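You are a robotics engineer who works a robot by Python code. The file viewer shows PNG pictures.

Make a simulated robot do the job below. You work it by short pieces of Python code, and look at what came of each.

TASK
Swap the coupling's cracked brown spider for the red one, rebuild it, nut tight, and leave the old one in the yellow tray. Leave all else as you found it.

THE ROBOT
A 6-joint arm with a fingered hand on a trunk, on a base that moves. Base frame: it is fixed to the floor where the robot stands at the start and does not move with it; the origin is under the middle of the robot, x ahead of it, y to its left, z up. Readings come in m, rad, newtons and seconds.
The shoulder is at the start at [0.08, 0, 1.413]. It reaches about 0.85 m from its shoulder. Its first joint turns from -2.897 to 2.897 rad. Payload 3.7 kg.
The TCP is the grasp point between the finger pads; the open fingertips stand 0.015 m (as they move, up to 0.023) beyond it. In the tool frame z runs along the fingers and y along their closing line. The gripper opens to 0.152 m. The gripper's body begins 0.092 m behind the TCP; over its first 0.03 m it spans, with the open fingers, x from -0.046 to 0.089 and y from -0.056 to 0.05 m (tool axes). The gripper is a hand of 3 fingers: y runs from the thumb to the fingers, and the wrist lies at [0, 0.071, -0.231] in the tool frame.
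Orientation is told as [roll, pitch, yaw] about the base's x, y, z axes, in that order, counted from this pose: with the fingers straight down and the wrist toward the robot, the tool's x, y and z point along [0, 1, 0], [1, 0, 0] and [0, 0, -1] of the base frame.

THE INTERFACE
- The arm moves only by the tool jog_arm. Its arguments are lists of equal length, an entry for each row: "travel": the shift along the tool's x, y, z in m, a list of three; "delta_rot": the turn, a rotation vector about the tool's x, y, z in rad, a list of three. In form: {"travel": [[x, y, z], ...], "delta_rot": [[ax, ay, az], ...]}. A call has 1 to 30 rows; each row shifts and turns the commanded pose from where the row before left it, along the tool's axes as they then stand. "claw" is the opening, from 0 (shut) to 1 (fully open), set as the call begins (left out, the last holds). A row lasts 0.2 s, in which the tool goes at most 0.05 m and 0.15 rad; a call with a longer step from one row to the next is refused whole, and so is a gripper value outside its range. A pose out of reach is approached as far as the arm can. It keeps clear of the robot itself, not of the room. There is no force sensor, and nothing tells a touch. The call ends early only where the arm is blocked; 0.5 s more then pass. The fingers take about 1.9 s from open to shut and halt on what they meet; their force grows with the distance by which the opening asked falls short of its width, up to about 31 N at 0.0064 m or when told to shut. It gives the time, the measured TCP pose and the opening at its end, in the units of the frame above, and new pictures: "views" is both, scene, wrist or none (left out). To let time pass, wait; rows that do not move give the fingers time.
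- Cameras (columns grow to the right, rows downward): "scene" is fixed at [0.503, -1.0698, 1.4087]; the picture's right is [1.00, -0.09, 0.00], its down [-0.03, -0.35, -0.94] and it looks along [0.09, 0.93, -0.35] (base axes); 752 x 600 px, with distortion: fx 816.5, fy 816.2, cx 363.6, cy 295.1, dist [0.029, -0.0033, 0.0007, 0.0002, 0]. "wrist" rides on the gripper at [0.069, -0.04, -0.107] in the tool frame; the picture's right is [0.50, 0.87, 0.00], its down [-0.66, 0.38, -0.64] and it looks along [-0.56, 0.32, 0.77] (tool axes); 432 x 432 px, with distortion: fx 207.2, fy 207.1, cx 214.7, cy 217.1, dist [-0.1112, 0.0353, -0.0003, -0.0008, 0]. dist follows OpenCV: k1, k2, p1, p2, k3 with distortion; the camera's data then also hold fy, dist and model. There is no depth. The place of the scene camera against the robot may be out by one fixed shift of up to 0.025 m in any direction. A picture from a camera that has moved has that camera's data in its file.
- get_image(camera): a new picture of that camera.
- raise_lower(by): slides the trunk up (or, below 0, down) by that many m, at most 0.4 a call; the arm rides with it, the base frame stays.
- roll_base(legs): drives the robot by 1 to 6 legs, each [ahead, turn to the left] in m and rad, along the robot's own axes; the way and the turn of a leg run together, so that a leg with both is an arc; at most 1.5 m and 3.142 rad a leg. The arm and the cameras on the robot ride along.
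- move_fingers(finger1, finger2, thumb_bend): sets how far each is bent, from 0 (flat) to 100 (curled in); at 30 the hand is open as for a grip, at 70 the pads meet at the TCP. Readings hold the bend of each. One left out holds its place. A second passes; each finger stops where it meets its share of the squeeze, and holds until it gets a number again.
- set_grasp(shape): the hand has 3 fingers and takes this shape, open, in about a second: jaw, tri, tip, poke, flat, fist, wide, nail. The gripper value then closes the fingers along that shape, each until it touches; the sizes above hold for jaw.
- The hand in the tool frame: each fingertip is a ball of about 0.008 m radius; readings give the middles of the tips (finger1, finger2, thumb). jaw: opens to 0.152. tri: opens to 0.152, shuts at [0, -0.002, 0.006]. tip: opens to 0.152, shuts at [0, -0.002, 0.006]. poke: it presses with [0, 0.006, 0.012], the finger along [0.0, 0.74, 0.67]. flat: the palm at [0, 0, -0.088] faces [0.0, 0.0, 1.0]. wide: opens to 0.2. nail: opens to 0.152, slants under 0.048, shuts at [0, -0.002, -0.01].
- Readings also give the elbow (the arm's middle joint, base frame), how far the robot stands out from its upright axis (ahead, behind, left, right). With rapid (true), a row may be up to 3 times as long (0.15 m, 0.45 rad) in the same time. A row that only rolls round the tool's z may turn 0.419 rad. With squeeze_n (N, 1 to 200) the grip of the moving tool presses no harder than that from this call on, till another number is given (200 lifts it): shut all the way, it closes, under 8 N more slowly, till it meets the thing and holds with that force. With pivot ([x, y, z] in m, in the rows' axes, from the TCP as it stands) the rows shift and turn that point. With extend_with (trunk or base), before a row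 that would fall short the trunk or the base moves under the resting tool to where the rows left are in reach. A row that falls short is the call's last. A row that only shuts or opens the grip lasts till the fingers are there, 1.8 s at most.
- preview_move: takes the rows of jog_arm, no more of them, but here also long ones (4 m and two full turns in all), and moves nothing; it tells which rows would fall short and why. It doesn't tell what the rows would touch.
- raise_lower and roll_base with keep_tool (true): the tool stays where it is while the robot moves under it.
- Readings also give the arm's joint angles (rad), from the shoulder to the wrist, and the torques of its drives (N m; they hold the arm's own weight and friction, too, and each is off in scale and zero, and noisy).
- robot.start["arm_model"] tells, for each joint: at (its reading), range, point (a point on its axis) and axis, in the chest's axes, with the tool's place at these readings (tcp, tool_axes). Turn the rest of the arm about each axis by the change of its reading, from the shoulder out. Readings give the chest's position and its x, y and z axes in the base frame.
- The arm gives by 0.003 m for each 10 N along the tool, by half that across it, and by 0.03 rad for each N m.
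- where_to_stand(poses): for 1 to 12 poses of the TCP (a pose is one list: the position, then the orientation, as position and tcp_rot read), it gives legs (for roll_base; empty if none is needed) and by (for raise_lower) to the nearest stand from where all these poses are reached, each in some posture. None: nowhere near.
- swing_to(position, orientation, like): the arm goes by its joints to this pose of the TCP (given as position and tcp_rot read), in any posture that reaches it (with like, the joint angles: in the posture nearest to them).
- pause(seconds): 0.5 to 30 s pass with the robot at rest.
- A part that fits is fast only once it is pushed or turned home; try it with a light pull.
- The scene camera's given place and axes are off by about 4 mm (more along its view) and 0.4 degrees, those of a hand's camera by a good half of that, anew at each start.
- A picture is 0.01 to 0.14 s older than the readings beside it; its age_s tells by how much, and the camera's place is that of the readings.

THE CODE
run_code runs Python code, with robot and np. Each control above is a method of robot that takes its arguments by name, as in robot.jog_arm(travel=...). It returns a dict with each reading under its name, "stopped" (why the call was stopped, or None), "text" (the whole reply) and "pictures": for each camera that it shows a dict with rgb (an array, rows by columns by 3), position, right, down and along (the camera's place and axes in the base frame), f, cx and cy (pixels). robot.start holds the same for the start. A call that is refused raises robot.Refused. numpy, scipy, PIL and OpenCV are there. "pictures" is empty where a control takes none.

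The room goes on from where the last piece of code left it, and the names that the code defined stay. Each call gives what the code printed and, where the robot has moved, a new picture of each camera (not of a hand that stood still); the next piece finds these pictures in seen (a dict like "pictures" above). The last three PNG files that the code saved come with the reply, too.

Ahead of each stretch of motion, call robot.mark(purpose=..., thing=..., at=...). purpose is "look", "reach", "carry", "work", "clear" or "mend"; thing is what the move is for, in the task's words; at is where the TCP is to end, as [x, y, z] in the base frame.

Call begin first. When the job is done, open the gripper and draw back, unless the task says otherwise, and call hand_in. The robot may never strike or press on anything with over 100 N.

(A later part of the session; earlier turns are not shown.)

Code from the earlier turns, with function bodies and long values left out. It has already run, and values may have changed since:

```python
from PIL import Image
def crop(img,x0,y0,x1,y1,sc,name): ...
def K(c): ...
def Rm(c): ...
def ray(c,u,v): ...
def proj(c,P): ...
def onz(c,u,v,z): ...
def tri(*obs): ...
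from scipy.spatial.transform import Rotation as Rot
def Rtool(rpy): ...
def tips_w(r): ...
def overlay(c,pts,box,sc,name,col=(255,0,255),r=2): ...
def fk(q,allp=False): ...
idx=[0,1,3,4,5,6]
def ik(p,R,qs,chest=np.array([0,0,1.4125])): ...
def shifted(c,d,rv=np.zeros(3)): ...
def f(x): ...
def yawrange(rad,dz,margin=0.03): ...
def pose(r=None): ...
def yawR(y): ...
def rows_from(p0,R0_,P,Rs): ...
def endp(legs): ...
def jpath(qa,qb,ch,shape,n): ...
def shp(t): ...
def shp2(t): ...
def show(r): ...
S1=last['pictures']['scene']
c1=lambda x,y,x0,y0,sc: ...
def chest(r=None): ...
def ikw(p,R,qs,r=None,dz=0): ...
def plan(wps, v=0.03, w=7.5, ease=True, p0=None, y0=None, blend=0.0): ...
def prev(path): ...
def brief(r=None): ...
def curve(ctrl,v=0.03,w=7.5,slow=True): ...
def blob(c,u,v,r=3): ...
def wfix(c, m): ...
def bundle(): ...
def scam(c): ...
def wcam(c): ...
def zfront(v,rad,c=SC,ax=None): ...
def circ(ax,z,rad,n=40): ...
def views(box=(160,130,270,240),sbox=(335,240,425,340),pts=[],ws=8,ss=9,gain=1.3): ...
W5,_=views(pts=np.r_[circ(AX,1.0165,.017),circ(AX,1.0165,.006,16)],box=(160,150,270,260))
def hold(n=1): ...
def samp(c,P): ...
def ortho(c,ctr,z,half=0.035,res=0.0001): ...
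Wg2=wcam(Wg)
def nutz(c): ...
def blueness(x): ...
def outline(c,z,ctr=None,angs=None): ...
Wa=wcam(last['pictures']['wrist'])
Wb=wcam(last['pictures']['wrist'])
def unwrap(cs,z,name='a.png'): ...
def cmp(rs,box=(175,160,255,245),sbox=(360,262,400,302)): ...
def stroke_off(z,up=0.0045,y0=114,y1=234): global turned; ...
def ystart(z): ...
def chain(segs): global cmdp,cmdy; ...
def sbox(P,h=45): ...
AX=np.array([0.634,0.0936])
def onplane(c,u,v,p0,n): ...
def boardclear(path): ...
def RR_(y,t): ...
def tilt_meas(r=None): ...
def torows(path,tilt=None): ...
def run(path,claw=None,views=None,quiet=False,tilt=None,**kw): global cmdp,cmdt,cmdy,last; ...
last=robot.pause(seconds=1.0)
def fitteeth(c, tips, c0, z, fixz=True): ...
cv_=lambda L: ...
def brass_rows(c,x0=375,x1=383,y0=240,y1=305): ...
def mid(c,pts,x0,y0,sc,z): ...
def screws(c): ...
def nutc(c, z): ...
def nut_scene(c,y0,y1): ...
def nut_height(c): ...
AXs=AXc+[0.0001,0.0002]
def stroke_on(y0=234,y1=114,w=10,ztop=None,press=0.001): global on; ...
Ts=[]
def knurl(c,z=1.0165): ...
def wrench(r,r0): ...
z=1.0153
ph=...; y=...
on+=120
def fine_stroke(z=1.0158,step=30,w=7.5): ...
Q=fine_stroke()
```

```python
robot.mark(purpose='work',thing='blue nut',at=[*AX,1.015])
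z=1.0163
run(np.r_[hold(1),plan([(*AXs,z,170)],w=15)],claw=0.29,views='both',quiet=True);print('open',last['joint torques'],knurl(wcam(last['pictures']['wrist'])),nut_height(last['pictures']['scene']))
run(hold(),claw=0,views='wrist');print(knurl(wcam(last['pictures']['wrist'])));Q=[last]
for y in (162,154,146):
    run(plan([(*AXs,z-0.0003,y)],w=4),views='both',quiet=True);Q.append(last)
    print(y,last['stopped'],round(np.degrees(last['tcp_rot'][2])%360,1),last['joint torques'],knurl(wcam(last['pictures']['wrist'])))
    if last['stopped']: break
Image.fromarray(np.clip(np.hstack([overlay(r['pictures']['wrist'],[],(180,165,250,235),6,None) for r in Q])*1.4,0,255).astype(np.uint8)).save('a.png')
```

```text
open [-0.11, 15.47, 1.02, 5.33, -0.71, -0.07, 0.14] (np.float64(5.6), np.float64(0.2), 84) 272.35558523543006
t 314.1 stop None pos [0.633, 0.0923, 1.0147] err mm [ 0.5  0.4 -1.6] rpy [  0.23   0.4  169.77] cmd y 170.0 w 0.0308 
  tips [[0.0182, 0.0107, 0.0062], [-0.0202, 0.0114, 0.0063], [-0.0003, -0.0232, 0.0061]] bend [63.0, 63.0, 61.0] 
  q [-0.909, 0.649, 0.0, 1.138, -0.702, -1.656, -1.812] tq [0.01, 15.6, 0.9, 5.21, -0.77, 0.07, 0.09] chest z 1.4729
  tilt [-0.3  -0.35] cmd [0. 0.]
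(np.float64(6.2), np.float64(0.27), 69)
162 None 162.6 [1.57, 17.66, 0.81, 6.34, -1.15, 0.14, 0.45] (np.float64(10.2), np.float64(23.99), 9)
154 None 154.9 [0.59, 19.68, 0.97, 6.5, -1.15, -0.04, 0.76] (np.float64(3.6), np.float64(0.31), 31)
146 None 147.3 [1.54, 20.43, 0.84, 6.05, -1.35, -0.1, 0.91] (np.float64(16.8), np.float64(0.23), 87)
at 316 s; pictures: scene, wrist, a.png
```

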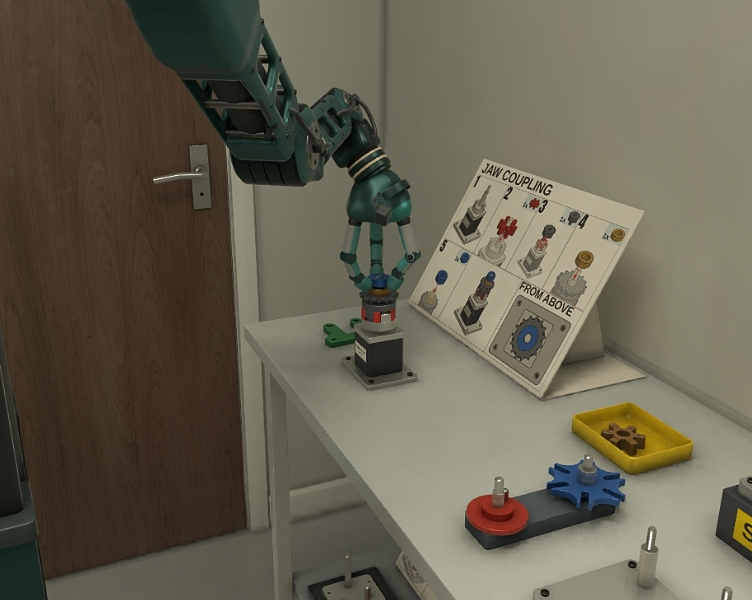

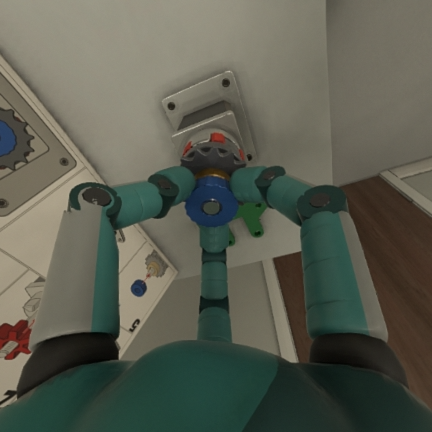

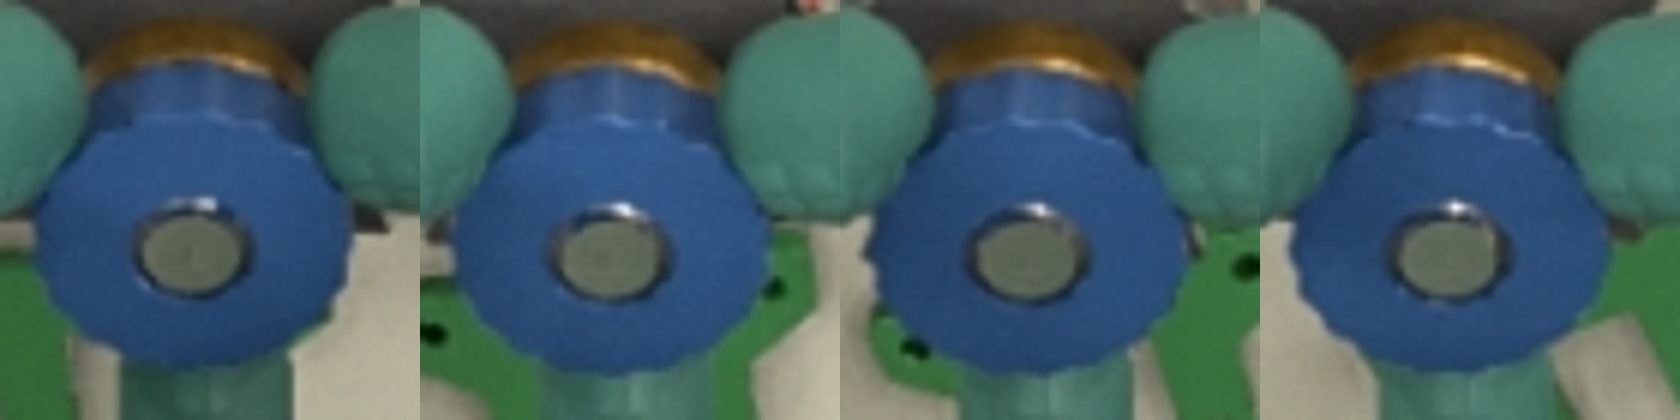

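```python
robot.mark(purpose='clear',thing='blue nut',at=[0.66,-0.01,1.11])
run(hold(),claw=0.30,views='both',quiet=True);Wf=wcam(last['pictures']['wrist']);print(knurl(Wf))
path=chain([([(*AXs,1.04,152)],0.012),([(*AXs,1.085,165),(0.66,-0.01,1.11,185)],0.03,True)])
print(prev(path),boardclear(path))
run(path,claw=1.0,views='both')
Sf=robot.get_image(camera='scene')['pictures']['scene'];Wl=robot.get_image(camera='wrist')['pictures']['wrist']
Image.fromarray(np.clip(np.hstack([overlay(c,[],(345,262,415,345),11,None) for c in (S1,Sf)])*1.35,0,255).astype(np.uint8)).save('a.png')
Image.fromarray(np.hstack([overlay(c,[],(300,140,752,600),2,None) for c in (S1,Sf)])).save('b.png')
print(nut_height(S1),nut_height(Sf),brass_rows(S1,y0=280,y1=300),brass_rows(Sf,y0=280,y1=300))
```

```text
(np.float64(17.5), np.float64(0.37), 83)
every row is in reach 0.20007383813369378
t 319.7 stop None pos [0.6582, -0.0091, 1.109] err mm [-1.8  0.9 -1. ] rpy [  0.23   0.34 185.08] cmd y 185.0 w 0.1515 
  tips [[0.0733, 0.0412, 0.0062], [-0.0734, 0.0423, 0.0059], [-0.0006, -0.0848, 0.0054]] bend [30.0, 30.0, 30.0] 
  q [-0.757, 0.463, 0.0, 1.881, -0.62, -1.869, -2.452] tq [-0.22, 13.64, 0.95, 4.24, -0.52, 0.26, 0.11] chest z 1.4729
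  tilt [-0.2  -0.36] cmd [0. 0.]
272.3163556393428 272.5880939091247 (np.float64(288.85504472207197), np.float64(295.8241079602524)) (np.float64(289.1715587481481), np.float64(295.90764794847024))
at 320 s; pictures: scene, wrist, a.png, b.png
```

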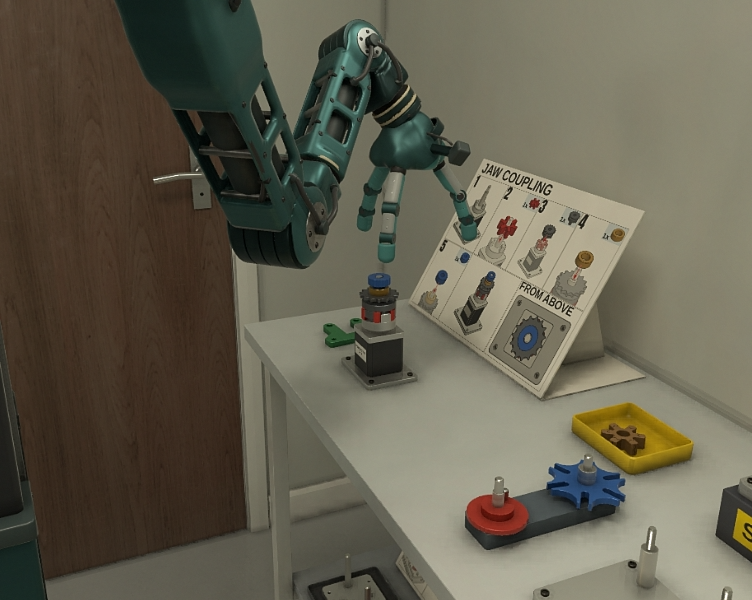

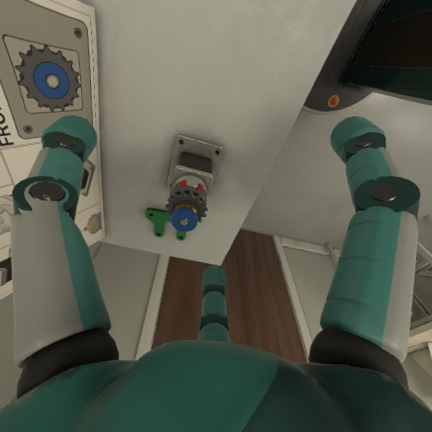

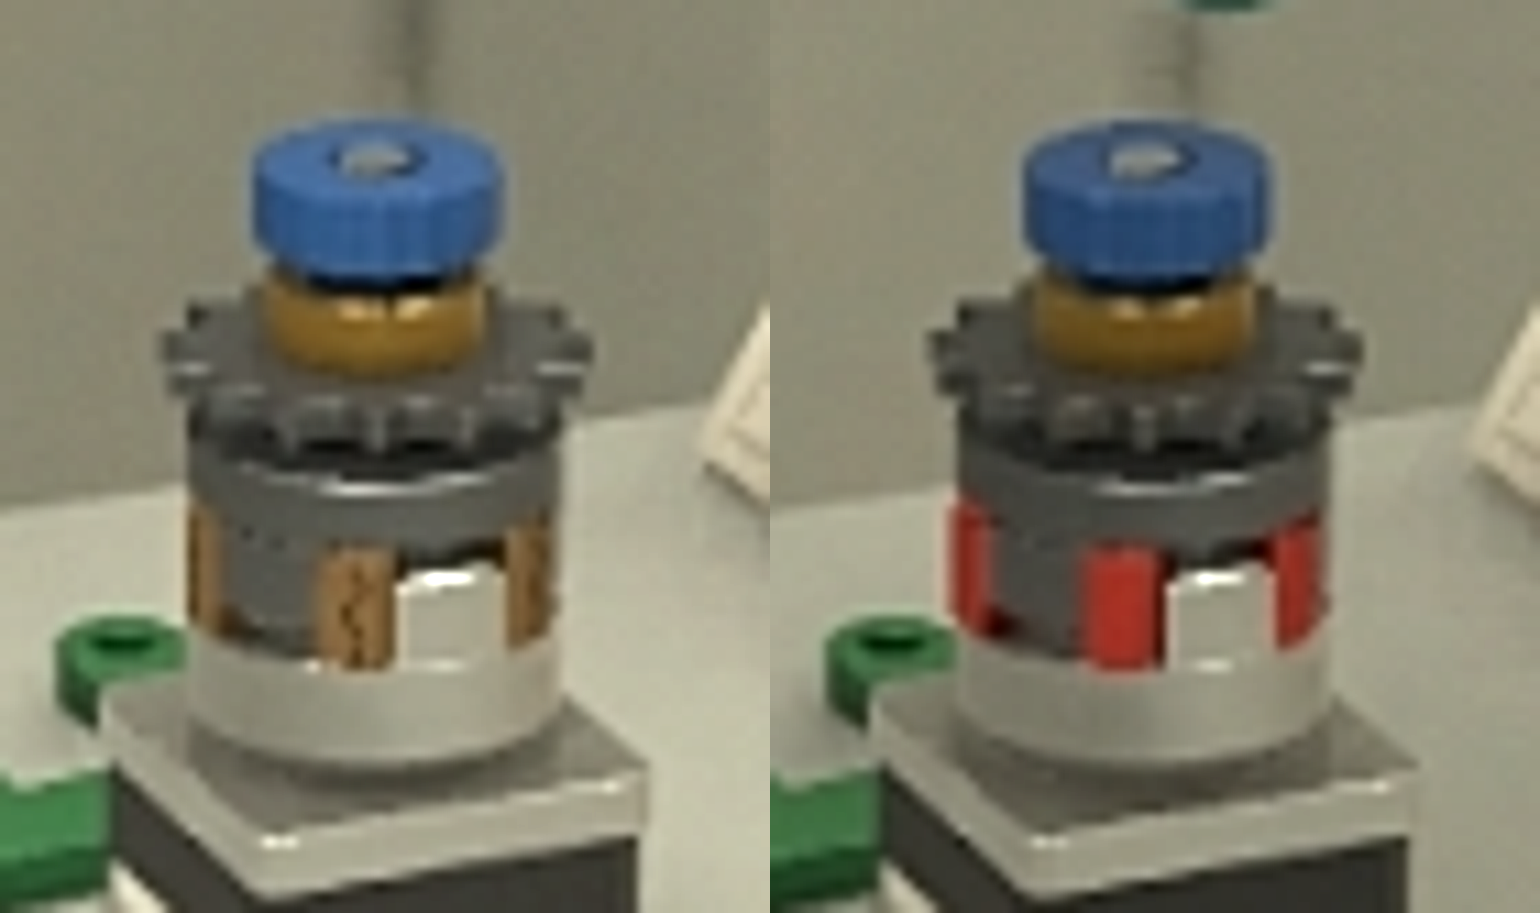

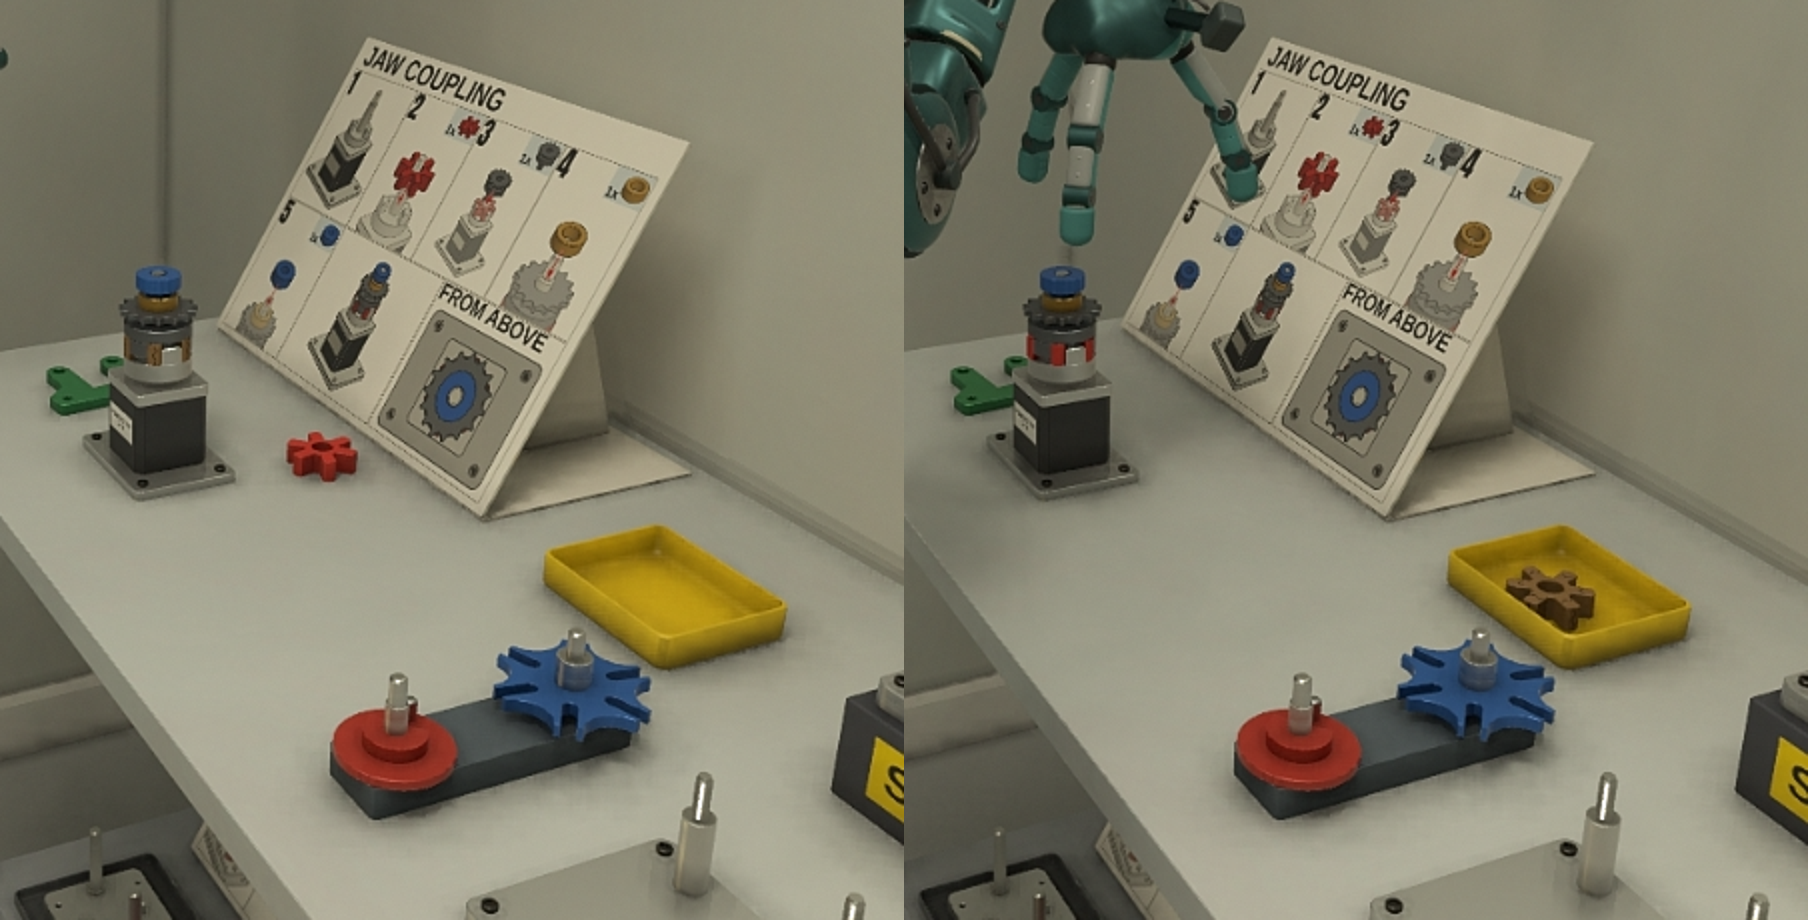

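Request:
hand_in()

```text
Handed in.
```

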